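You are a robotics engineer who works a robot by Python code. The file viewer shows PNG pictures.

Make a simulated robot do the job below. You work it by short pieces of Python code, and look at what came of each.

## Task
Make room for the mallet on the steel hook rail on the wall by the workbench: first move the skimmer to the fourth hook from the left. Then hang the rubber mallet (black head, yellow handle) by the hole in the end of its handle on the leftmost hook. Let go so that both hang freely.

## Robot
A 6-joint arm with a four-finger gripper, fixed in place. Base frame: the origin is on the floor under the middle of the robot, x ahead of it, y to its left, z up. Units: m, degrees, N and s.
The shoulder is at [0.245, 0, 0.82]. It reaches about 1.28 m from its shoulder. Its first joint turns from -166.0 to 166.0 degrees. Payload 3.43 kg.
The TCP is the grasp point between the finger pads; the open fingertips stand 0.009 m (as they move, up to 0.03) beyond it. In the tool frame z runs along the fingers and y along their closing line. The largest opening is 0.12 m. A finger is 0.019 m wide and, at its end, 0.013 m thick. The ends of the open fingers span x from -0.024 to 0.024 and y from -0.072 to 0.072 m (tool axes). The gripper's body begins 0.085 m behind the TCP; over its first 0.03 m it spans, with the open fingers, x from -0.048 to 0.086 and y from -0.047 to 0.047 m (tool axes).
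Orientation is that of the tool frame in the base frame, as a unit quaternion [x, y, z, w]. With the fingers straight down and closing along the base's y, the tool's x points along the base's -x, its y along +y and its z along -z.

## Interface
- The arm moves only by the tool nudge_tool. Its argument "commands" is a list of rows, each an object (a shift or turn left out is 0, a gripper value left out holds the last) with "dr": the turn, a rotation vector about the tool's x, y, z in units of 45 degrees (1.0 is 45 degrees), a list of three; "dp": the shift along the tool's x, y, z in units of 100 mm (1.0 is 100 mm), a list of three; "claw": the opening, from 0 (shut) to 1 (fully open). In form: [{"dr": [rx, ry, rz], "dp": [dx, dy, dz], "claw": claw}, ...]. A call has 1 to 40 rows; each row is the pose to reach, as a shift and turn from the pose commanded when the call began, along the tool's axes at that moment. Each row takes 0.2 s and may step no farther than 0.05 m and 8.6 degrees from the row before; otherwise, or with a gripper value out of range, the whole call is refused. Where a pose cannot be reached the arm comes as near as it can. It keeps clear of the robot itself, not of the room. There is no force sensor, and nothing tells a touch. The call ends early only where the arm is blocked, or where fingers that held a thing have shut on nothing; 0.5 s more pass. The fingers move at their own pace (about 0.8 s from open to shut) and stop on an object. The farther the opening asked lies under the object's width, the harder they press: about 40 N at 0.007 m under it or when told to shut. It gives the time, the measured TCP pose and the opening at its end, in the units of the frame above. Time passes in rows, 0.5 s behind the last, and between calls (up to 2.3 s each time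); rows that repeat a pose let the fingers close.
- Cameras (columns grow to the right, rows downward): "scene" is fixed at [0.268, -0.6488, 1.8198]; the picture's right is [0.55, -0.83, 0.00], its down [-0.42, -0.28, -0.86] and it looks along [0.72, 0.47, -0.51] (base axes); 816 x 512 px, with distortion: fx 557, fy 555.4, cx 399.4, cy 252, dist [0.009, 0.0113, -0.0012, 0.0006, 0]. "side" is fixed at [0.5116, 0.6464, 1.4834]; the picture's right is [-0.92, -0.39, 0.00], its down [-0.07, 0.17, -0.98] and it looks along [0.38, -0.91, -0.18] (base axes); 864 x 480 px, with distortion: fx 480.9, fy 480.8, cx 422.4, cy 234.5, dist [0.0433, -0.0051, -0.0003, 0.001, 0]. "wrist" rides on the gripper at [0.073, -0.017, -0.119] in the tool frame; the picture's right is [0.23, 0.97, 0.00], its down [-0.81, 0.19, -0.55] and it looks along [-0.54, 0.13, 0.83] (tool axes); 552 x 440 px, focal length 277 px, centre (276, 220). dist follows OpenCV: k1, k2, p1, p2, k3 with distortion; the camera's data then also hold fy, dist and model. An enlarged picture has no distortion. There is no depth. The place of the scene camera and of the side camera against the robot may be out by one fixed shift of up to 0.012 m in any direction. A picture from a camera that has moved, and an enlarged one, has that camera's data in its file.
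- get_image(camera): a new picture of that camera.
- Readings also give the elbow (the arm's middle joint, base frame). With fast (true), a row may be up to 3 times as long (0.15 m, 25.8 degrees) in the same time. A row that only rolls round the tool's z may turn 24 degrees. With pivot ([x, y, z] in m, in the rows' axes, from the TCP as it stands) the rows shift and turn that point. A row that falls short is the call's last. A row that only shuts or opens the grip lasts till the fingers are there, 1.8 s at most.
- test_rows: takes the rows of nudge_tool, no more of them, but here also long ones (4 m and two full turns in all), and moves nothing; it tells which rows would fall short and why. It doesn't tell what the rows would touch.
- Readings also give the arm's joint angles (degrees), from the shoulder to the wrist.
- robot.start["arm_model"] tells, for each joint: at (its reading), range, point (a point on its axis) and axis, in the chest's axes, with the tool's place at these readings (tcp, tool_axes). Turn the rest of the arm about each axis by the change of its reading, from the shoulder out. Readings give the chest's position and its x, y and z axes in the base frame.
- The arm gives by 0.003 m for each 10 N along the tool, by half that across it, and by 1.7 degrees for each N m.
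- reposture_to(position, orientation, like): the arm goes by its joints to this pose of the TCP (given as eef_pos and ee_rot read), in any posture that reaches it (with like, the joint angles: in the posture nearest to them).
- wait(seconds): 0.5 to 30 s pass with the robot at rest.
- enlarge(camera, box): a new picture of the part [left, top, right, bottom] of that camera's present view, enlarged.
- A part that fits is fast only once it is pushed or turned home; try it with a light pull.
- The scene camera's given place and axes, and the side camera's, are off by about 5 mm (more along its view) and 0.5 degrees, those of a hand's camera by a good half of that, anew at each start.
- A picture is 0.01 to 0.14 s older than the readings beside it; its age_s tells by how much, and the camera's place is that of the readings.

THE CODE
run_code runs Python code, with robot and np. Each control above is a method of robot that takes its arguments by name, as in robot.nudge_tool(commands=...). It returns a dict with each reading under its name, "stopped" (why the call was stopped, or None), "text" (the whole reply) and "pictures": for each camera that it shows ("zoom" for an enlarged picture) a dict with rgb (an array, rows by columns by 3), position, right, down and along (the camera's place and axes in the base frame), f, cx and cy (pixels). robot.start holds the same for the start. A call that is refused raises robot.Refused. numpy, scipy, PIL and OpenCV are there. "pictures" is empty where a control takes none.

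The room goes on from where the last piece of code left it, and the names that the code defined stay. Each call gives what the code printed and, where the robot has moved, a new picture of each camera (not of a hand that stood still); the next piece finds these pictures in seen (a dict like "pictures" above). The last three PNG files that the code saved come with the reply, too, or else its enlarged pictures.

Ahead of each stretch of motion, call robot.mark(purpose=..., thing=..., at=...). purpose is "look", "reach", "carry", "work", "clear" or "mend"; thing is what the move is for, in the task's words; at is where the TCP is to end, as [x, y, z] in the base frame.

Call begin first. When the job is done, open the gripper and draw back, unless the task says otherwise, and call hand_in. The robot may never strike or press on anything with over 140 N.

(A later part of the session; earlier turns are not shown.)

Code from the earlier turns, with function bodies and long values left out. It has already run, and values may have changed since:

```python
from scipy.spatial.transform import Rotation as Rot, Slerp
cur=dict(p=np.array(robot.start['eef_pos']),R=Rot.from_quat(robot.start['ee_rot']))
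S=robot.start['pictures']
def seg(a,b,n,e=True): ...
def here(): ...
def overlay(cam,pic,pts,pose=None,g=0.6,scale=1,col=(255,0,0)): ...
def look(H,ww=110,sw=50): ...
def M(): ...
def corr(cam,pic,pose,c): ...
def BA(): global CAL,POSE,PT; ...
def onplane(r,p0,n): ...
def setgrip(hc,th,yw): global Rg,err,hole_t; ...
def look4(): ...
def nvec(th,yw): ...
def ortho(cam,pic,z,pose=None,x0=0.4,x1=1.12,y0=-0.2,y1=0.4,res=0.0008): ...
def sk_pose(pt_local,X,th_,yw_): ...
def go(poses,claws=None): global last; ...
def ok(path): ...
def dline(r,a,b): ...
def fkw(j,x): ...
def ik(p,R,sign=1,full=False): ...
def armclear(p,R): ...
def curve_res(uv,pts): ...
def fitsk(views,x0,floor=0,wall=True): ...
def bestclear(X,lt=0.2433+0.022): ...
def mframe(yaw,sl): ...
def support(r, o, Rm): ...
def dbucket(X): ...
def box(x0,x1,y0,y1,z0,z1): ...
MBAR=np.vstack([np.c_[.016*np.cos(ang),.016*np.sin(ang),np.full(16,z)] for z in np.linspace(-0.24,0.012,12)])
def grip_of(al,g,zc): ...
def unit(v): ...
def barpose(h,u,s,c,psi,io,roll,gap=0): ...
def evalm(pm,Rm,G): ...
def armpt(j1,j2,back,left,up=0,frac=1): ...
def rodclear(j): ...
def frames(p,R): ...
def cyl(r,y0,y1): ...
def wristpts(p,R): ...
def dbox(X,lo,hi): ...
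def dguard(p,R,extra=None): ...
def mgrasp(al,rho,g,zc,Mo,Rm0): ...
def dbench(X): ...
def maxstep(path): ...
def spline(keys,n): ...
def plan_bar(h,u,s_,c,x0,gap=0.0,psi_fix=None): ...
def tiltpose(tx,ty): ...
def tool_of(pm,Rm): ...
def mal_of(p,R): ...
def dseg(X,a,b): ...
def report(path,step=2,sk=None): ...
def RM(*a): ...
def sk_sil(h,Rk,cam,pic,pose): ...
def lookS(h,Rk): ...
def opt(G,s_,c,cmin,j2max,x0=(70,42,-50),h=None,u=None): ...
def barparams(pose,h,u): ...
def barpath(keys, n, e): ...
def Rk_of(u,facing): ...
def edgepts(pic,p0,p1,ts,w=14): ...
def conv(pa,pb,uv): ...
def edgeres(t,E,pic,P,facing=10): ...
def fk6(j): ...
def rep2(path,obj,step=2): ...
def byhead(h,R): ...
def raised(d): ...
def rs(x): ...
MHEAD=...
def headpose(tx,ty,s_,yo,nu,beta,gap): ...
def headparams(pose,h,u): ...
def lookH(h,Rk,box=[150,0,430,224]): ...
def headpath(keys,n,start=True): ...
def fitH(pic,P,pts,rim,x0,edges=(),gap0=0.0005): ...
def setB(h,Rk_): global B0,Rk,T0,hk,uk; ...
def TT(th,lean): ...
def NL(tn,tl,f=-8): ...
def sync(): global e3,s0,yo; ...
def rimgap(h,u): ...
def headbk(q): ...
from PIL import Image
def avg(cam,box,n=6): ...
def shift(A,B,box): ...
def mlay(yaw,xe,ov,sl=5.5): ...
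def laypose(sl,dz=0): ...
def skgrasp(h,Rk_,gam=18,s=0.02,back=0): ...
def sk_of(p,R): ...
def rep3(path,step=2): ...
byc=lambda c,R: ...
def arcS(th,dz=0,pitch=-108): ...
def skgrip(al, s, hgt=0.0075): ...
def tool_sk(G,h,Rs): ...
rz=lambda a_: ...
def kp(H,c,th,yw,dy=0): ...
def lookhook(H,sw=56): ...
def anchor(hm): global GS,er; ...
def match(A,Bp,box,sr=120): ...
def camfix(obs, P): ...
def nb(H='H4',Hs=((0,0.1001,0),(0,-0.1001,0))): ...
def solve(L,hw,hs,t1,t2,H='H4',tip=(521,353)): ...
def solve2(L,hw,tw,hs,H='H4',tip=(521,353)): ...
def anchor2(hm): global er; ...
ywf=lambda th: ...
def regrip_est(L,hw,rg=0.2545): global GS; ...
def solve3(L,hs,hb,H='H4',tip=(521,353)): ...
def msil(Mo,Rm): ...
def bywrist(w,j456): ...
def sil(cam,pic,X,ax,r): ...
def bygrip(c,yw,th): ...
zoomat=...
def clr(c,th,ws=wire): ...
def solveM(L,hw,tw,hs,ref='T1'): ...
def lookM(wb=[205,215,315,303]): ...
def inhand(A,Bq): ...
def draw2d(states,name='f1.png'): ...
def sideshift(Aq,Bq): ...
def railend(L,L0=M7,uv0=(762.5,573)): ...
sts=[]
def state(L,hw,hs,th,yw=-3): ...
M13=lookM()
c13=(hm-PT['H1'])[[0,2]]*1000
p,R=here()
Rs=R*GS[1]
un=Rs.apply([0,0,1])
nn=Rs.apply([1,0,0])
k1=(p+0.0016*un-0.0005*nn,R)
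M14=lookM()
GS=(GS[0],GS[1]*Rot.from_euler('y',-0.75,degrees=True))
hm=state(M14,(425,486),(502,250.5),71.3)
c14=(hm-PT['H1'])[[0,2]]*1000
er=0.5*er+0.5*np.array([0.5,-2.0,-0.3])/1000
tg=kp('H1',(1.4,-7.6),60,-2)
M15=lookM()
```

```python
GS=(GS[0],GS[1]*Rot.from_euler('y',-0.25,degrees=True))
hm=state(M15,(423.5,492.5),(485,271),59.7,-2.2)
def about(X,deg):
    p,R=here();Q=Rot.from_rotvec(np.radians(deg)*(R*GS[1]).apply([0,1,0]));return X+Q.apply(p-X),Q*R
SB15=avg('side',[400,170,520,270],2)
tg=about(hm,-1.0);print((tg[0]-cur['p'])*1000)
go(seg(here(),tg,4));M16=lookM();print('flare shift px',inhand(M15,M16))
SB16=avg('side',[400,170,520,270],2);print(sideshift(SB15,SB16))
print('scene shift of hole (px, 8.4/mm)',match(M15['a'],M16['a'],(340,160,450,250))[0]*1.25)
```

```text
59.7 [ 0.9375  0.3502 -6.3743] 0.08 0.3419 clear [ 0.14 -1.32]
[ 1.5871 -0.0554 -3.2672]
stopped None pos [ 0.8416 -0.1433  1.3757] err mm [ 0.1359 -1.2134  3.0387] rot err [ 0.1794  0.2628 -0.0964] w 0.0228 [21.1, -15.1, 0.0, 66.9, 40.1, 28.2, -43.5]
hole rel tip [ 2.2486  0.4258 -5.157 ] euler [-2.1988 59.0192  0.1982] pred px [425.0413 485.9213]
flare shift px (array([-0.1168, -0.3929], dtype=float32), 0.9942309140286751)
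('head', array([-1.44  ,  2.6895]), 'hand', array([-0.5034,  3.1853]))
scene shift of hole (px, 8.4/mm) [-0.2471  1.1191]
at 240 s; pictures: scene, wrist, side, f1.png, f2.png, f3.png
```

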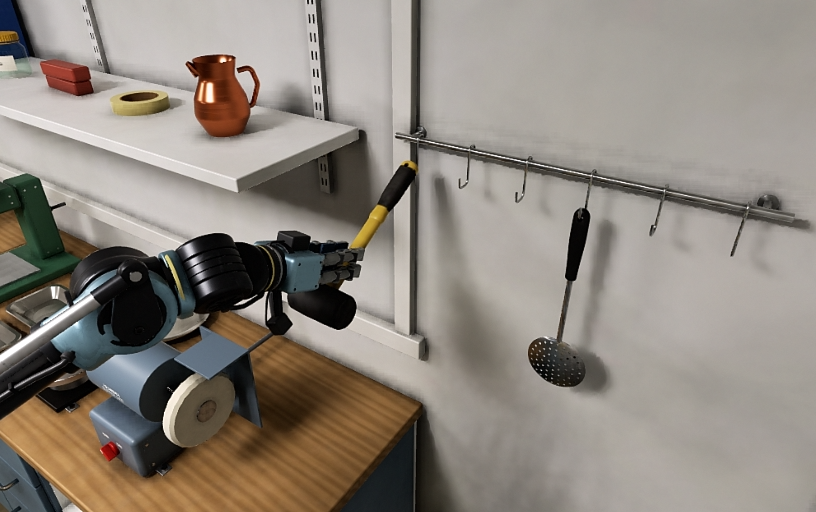

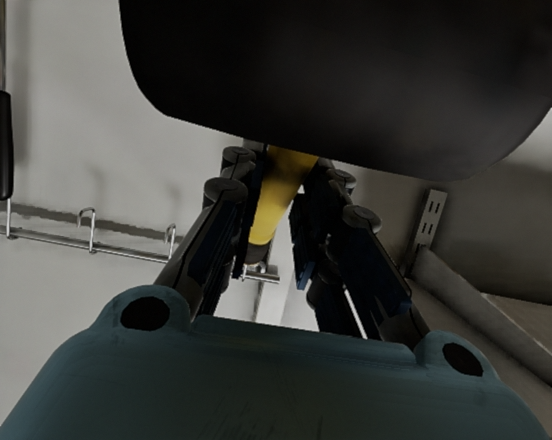

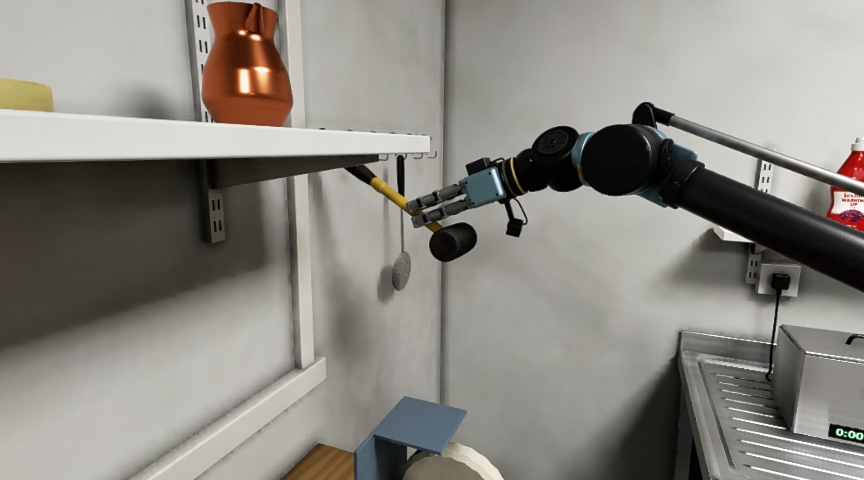

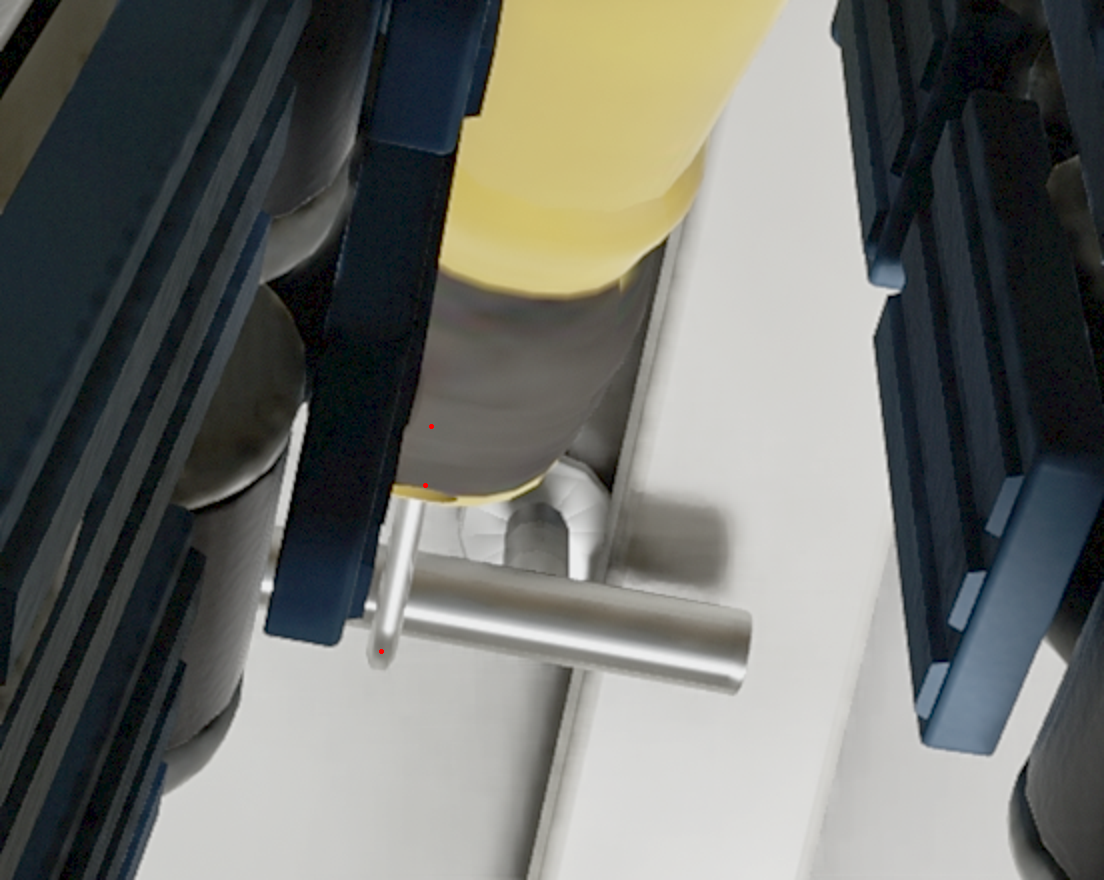

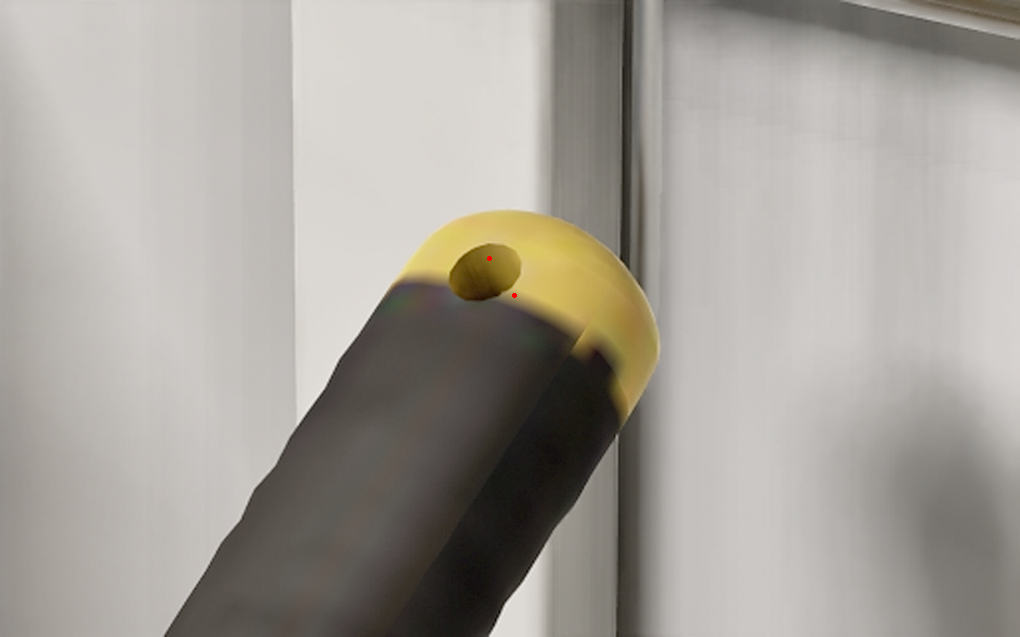

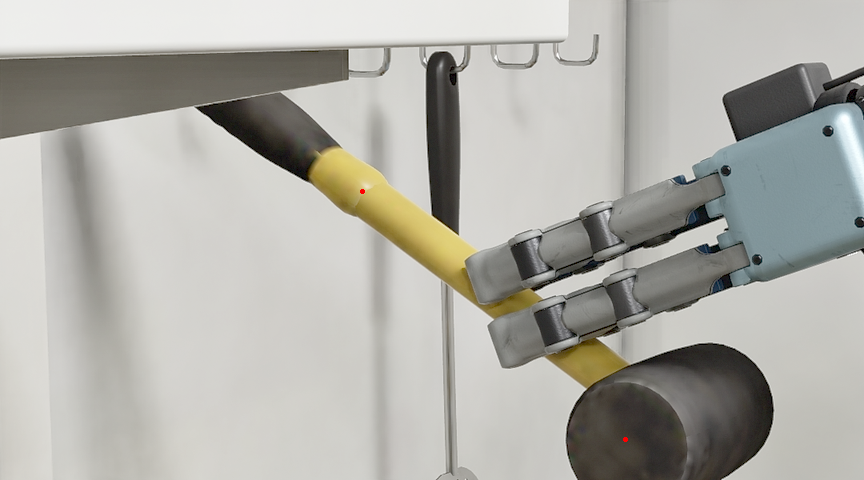

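```python
p,R=here();back=(p+np.array([-0.15,-0.01,0.03]),R)
robot.mark(purpose='clear',thing='rubber mallet',at=list(map(float,back[0])))
go([here()],[0.6]);M17=lookM()
SB17=avg('side',[400,170,520,270],2);print(sideshift(SB16,SB17))
print('scene shift of hole (px, 8.4/mm)',match(M16['a'],M17['a'],(340,160,450,250))[0]*1.25)
```

```text
stopped None pos [ 0.8401 -0.1425  1.3741] err mm [-1.3641 -0.4134  1.4387] rot err [-0.1737  0.0149 -0.1937] w 0.0717 [21.0, -15.3, 0.0, 67.1, 39.8, 27.9, -43.5]
hole rel tip [ 0.3444  1.4721 -5.9109] euler [-2.0881 58.7587 -0.2037] pred px [425.0413 485.9213]
('head', array([-0.3619,  0.8614]), 'hand', array([0.3933, 1.49  ]))
scene shift of hole (px, 8.4/mm) [-0.0665  0.1814]
at 241 s; pictures: scene, wrist, side, f1.png, f2.png, f3.png
```

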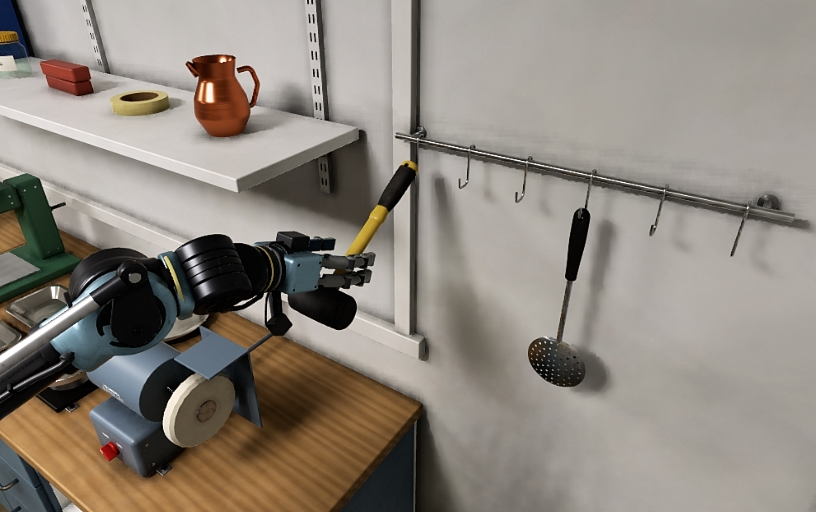

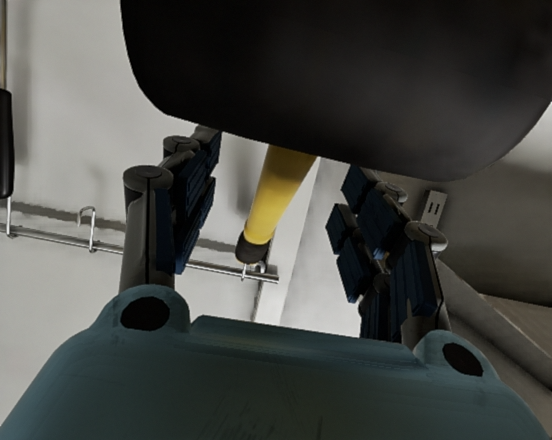

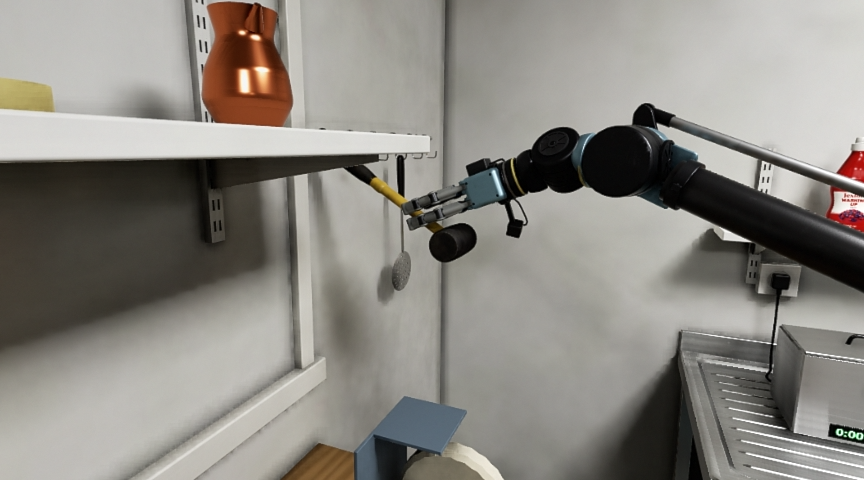

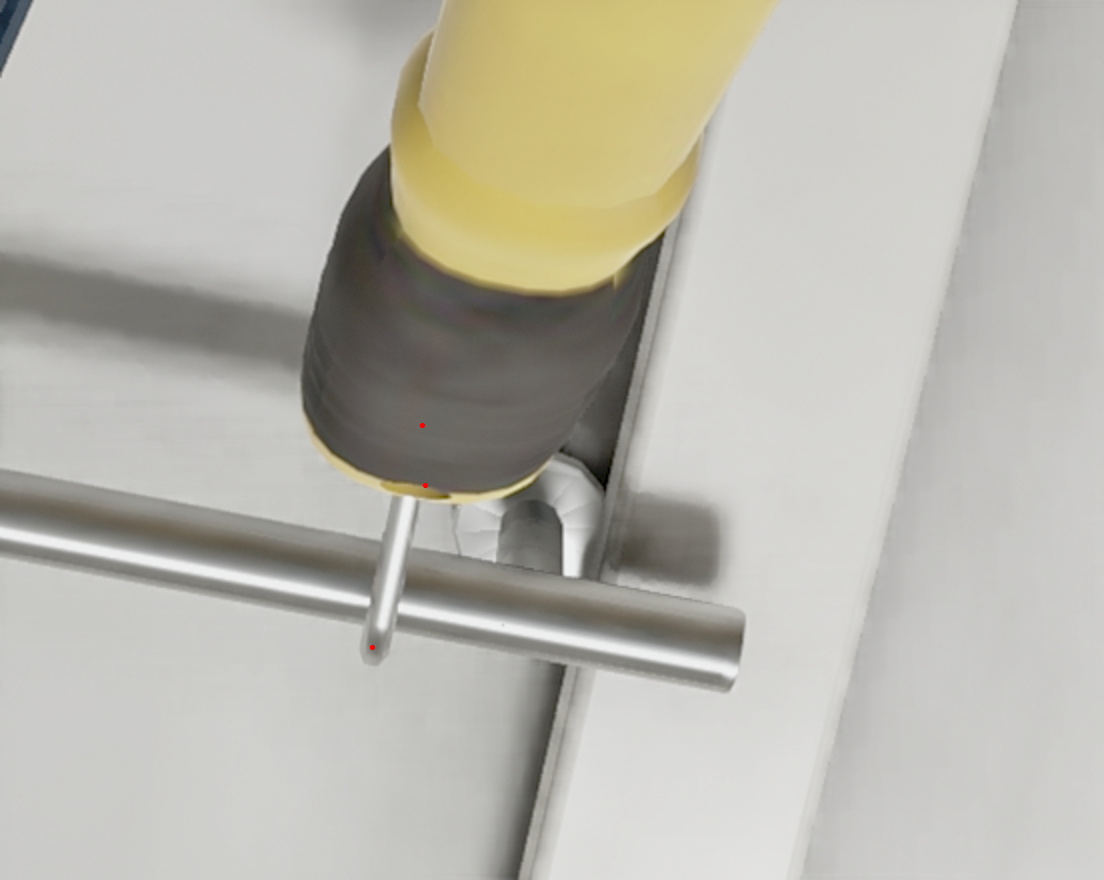

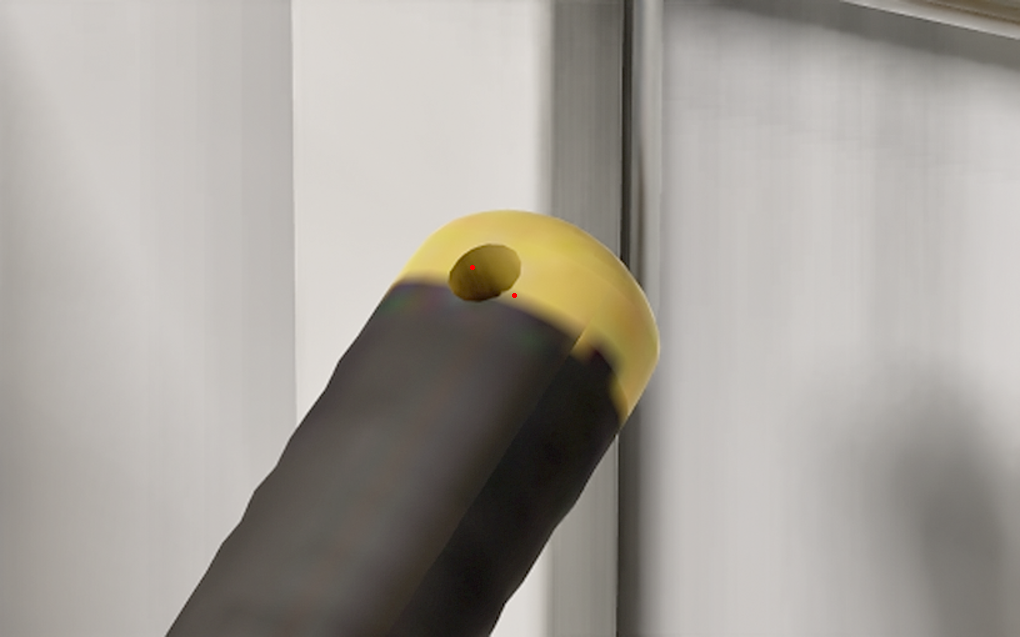

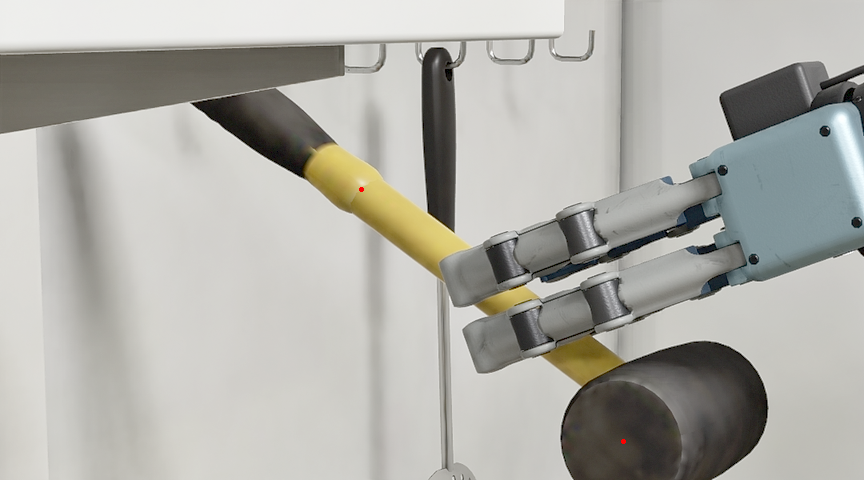

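```python
robot.wait(seconds=15);M18=lookM()
SB18=avg('side',[400,170,520,270],2);print(sideshift(SB17,SB18))
print('scene shift of hole (px, 8.4/mm)',match(M17['a'],M18['a'],(340,160,450,250))[0]*1.25)
hm=state(M18,(416,490),(485,272.5),58.9,-2.2)
```

```text
hole rel tip [ 0.3444  1.4721 -5.9109] euler [-2.0881 58.7587 -0.2037] pred px [425.0413 485.9213]
('head', array([-0.0102,  0.0037]), 'hand', array([-0.0492,  0.002 ]))
scene shift of hole (px, 8.4/mm) [-0.0027  0.0018]
58.9 [ 0.6885  0.0537 -6.2952] 0.05 0.3422 clear [-0.11 -1.25]
at 256 s; pictures: scene, wrist, side, f1.png, f2.png, f3.png
```

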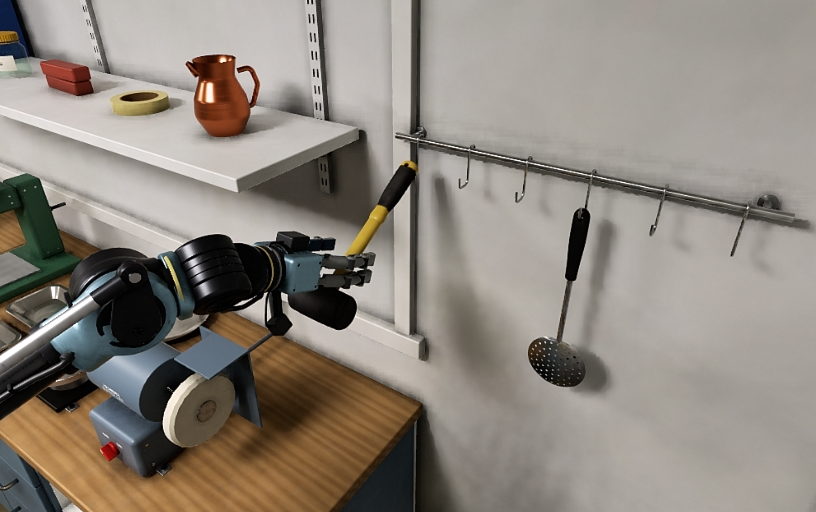

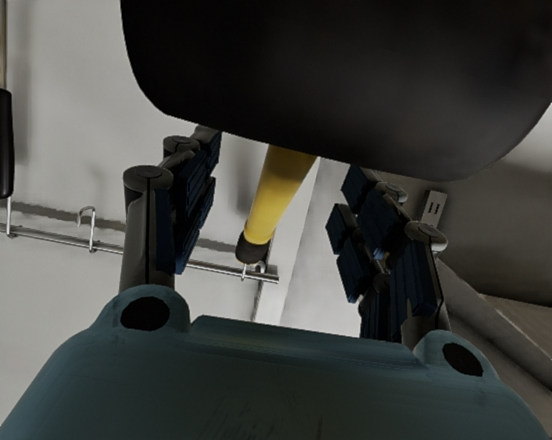

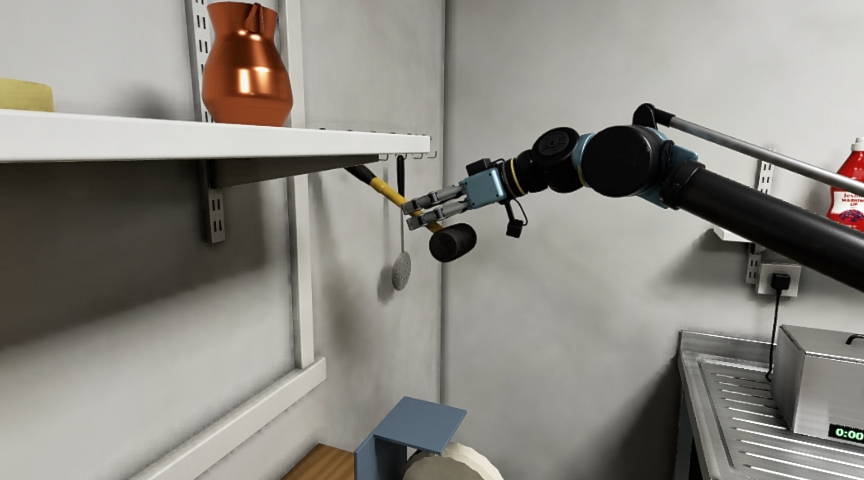

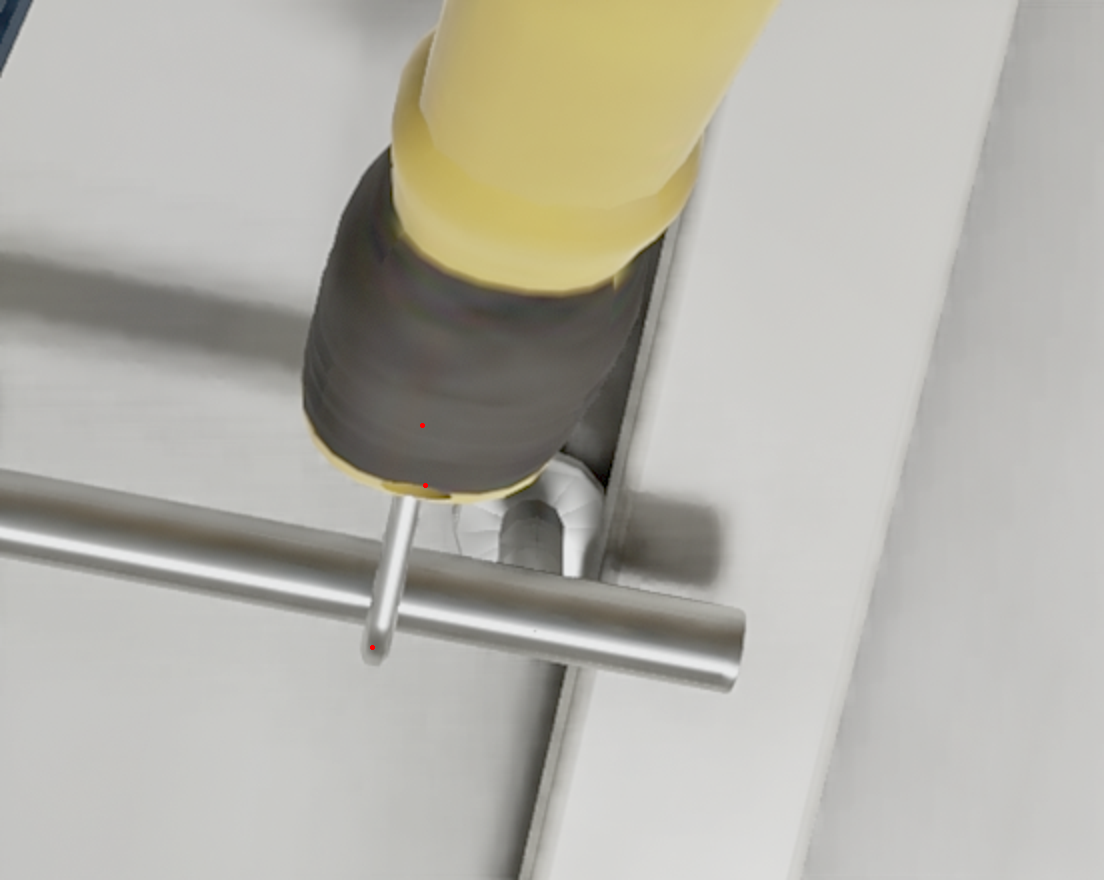

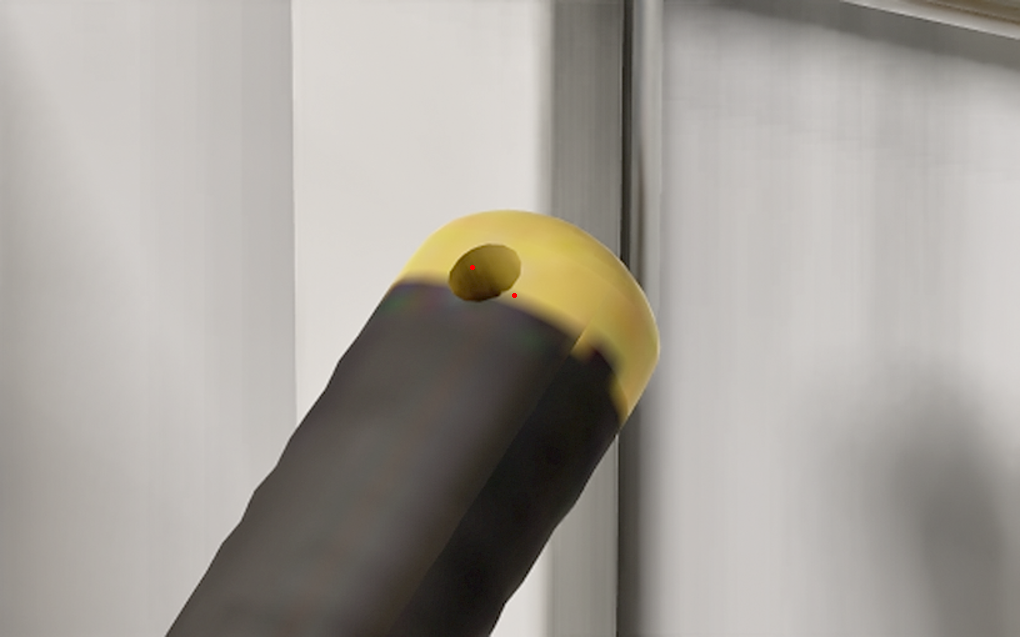

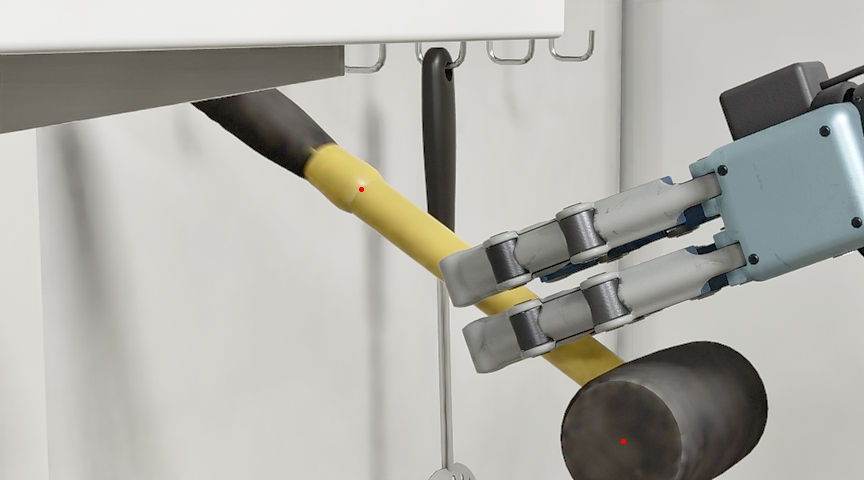

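```python
p,R=here();RmF=mframe(-2.2,58.9-90);Xm=np.vstack([hm+RmF.apply(MHEAD),hm+RmF.apply(MBAR)])
path=spline([here(),(p+[-0.04,0,0.033],R),(p+[-0.155,-0.01,0.085],R)],10)
from scipy.spatial.distance import cdist
FB=np.array([[x,y,z] for x in np.linspace(-.026,.026,6) for y in (-.072,-.055,-.036,.036,.055,.072) for z in np.linspace(-.085,.03,13)])
print([round(1000*cdist(q[0]+q[1].apply(FB),Xm).min()) for q in [here()]+path],ik(*path[-1]),maxstep(path))
if ok(path):
    robot.mark(purpose='clear',thing='rubber mallet',at=list(map(float,path[-1][0])))
    go(path,[0.6,0.6,0.7,0.8,0.9]+[1]*5)
    overlay('scene',avg('scene',[270,100,680,400],1),[],None,g=0.8,scale=1.4).save('f2.png')
    A30=zoomat('scene',PT['H1']+[0,0,-0.004],70);print('hole shift',match(M18['a'],A30,(340,160,450,250))[0])
    overlay('side',avg('side',[280,130,620,320],1),[],None,g=0.8,scale=1.4).save('f3.png')
```

```text
[17, 20, 20, 24, 34, 42, 53, 68, 83, 97, 108] [ 36.5 -23.8  51.   55.9  39.7 -62.4  74.7] (np.float64(0.022367716811684972), np.float64(0.0))
every row is in reach
stopped None pos [ 0.6858 -0.1536  1.4587] err mm [-0.6641 -1.5134  1.0387] rot err [ 0.0791 -0.0538 -0.1618] w 0.1199 [36.7, -23.7, 0.0, 50.9, 55.9, 39.6, -62.3]
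hole shift [-0.0039 -0.003 ]
at 259 s; pictures: scene, wrist, side, f2.png, f3.png
```

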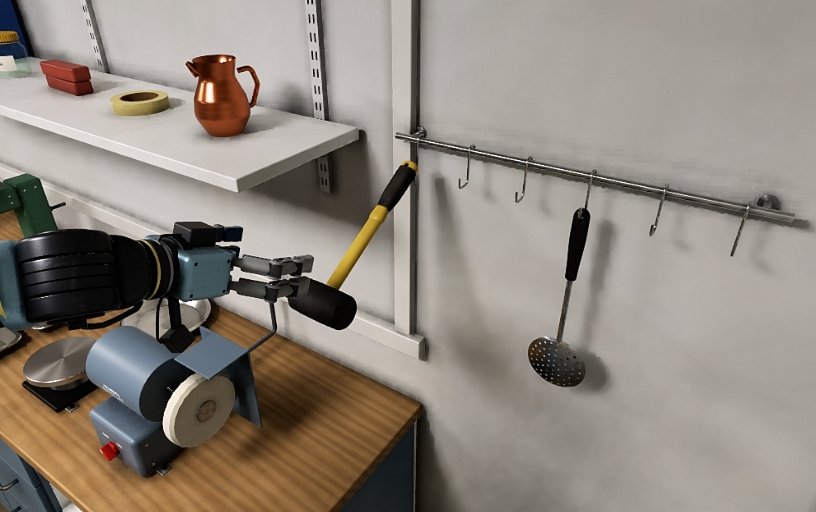

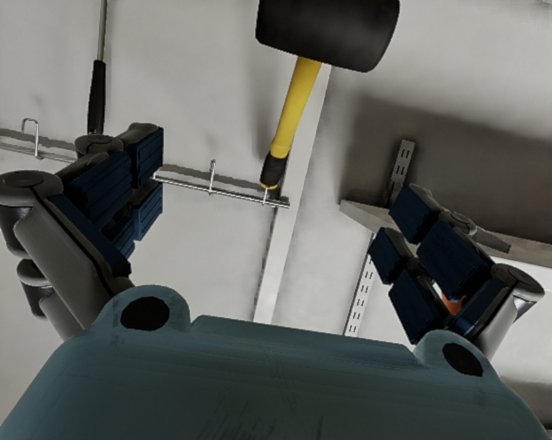

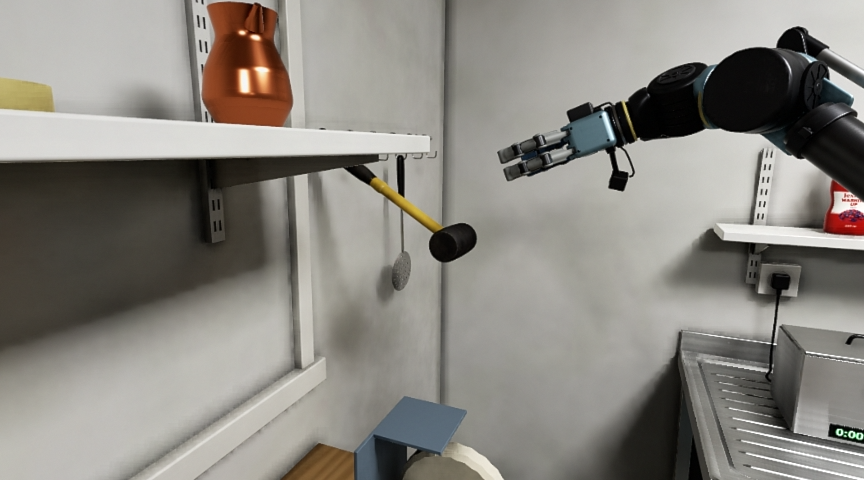

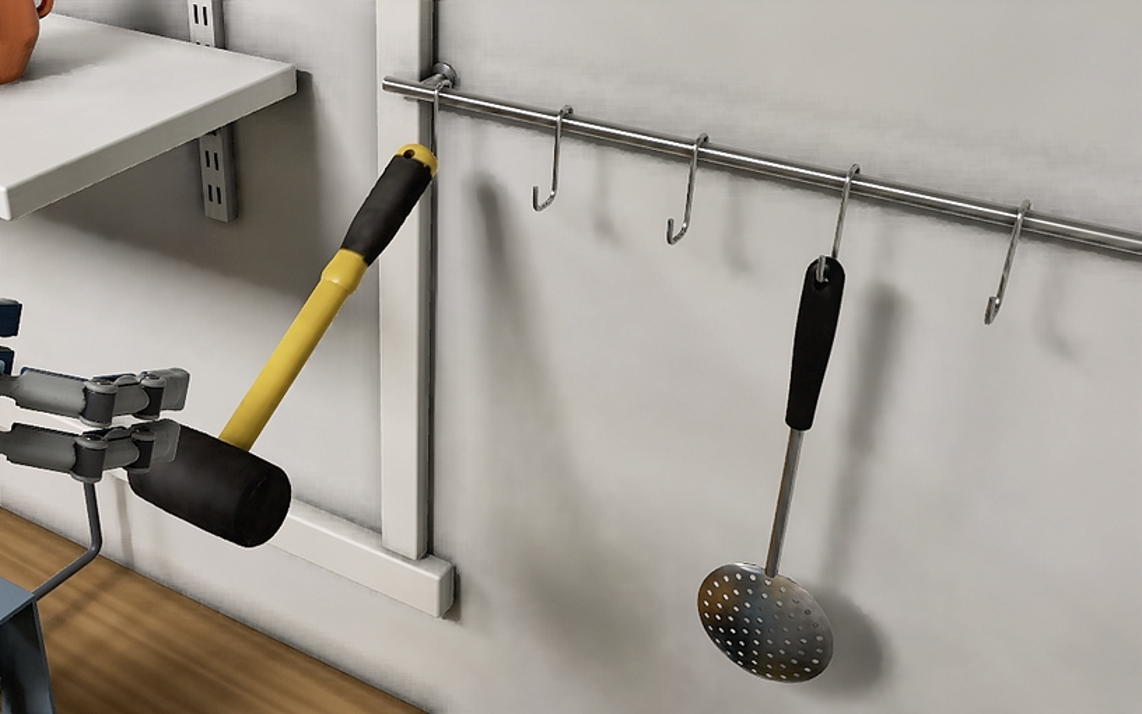

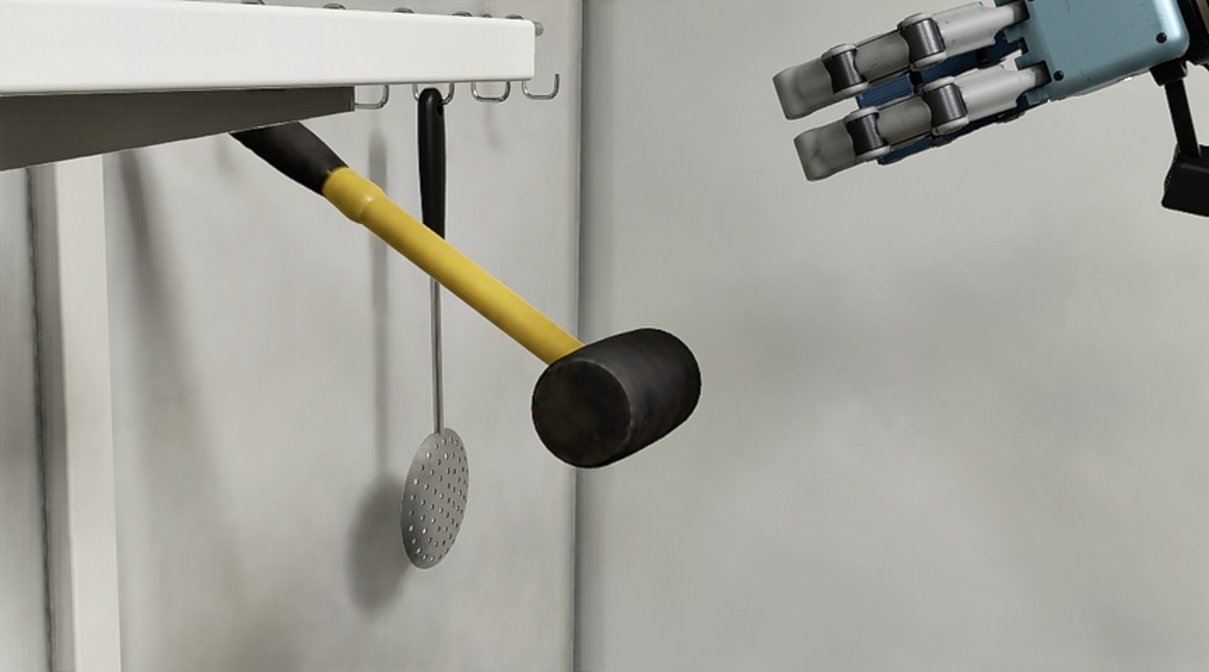

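```python
now=robot.get_image(camera='scene')['pictures']['scene']['rgb']
Image.fromarray(np.hstack([S['scene']['rgb'],now])).save('f1.png')
```

```text
at 259 s; pictures: f1.png
```

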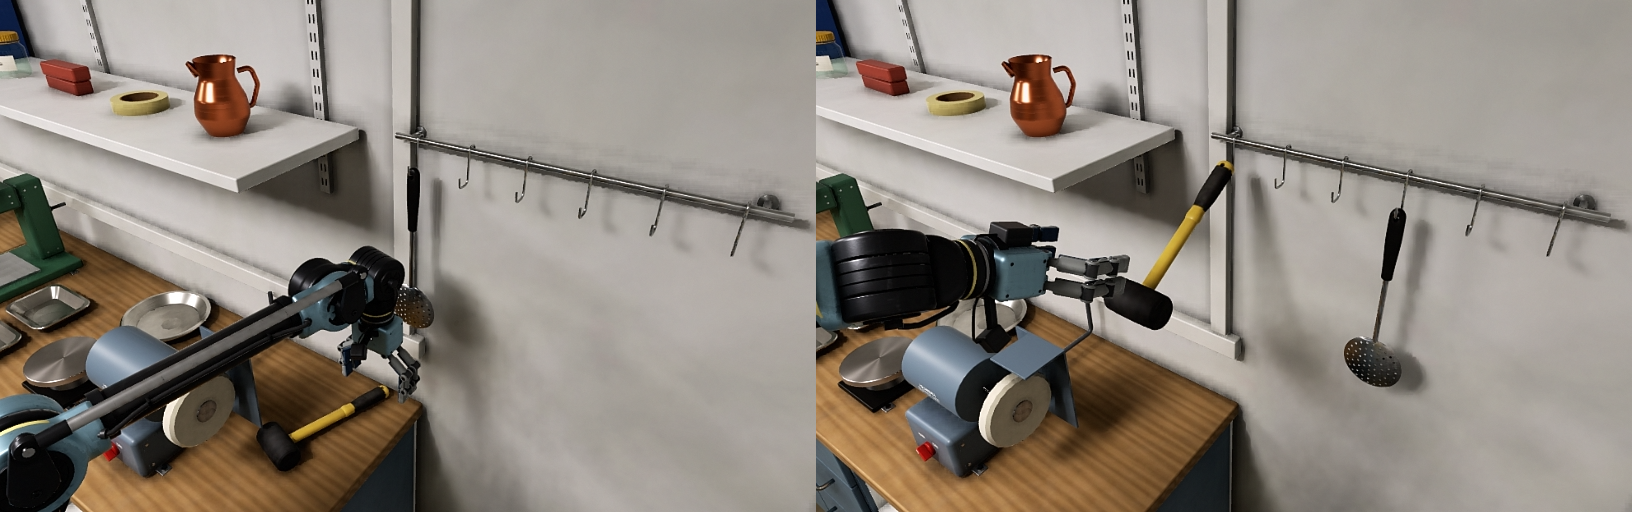

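Request:
hand_in()

```text
Handed in.
```

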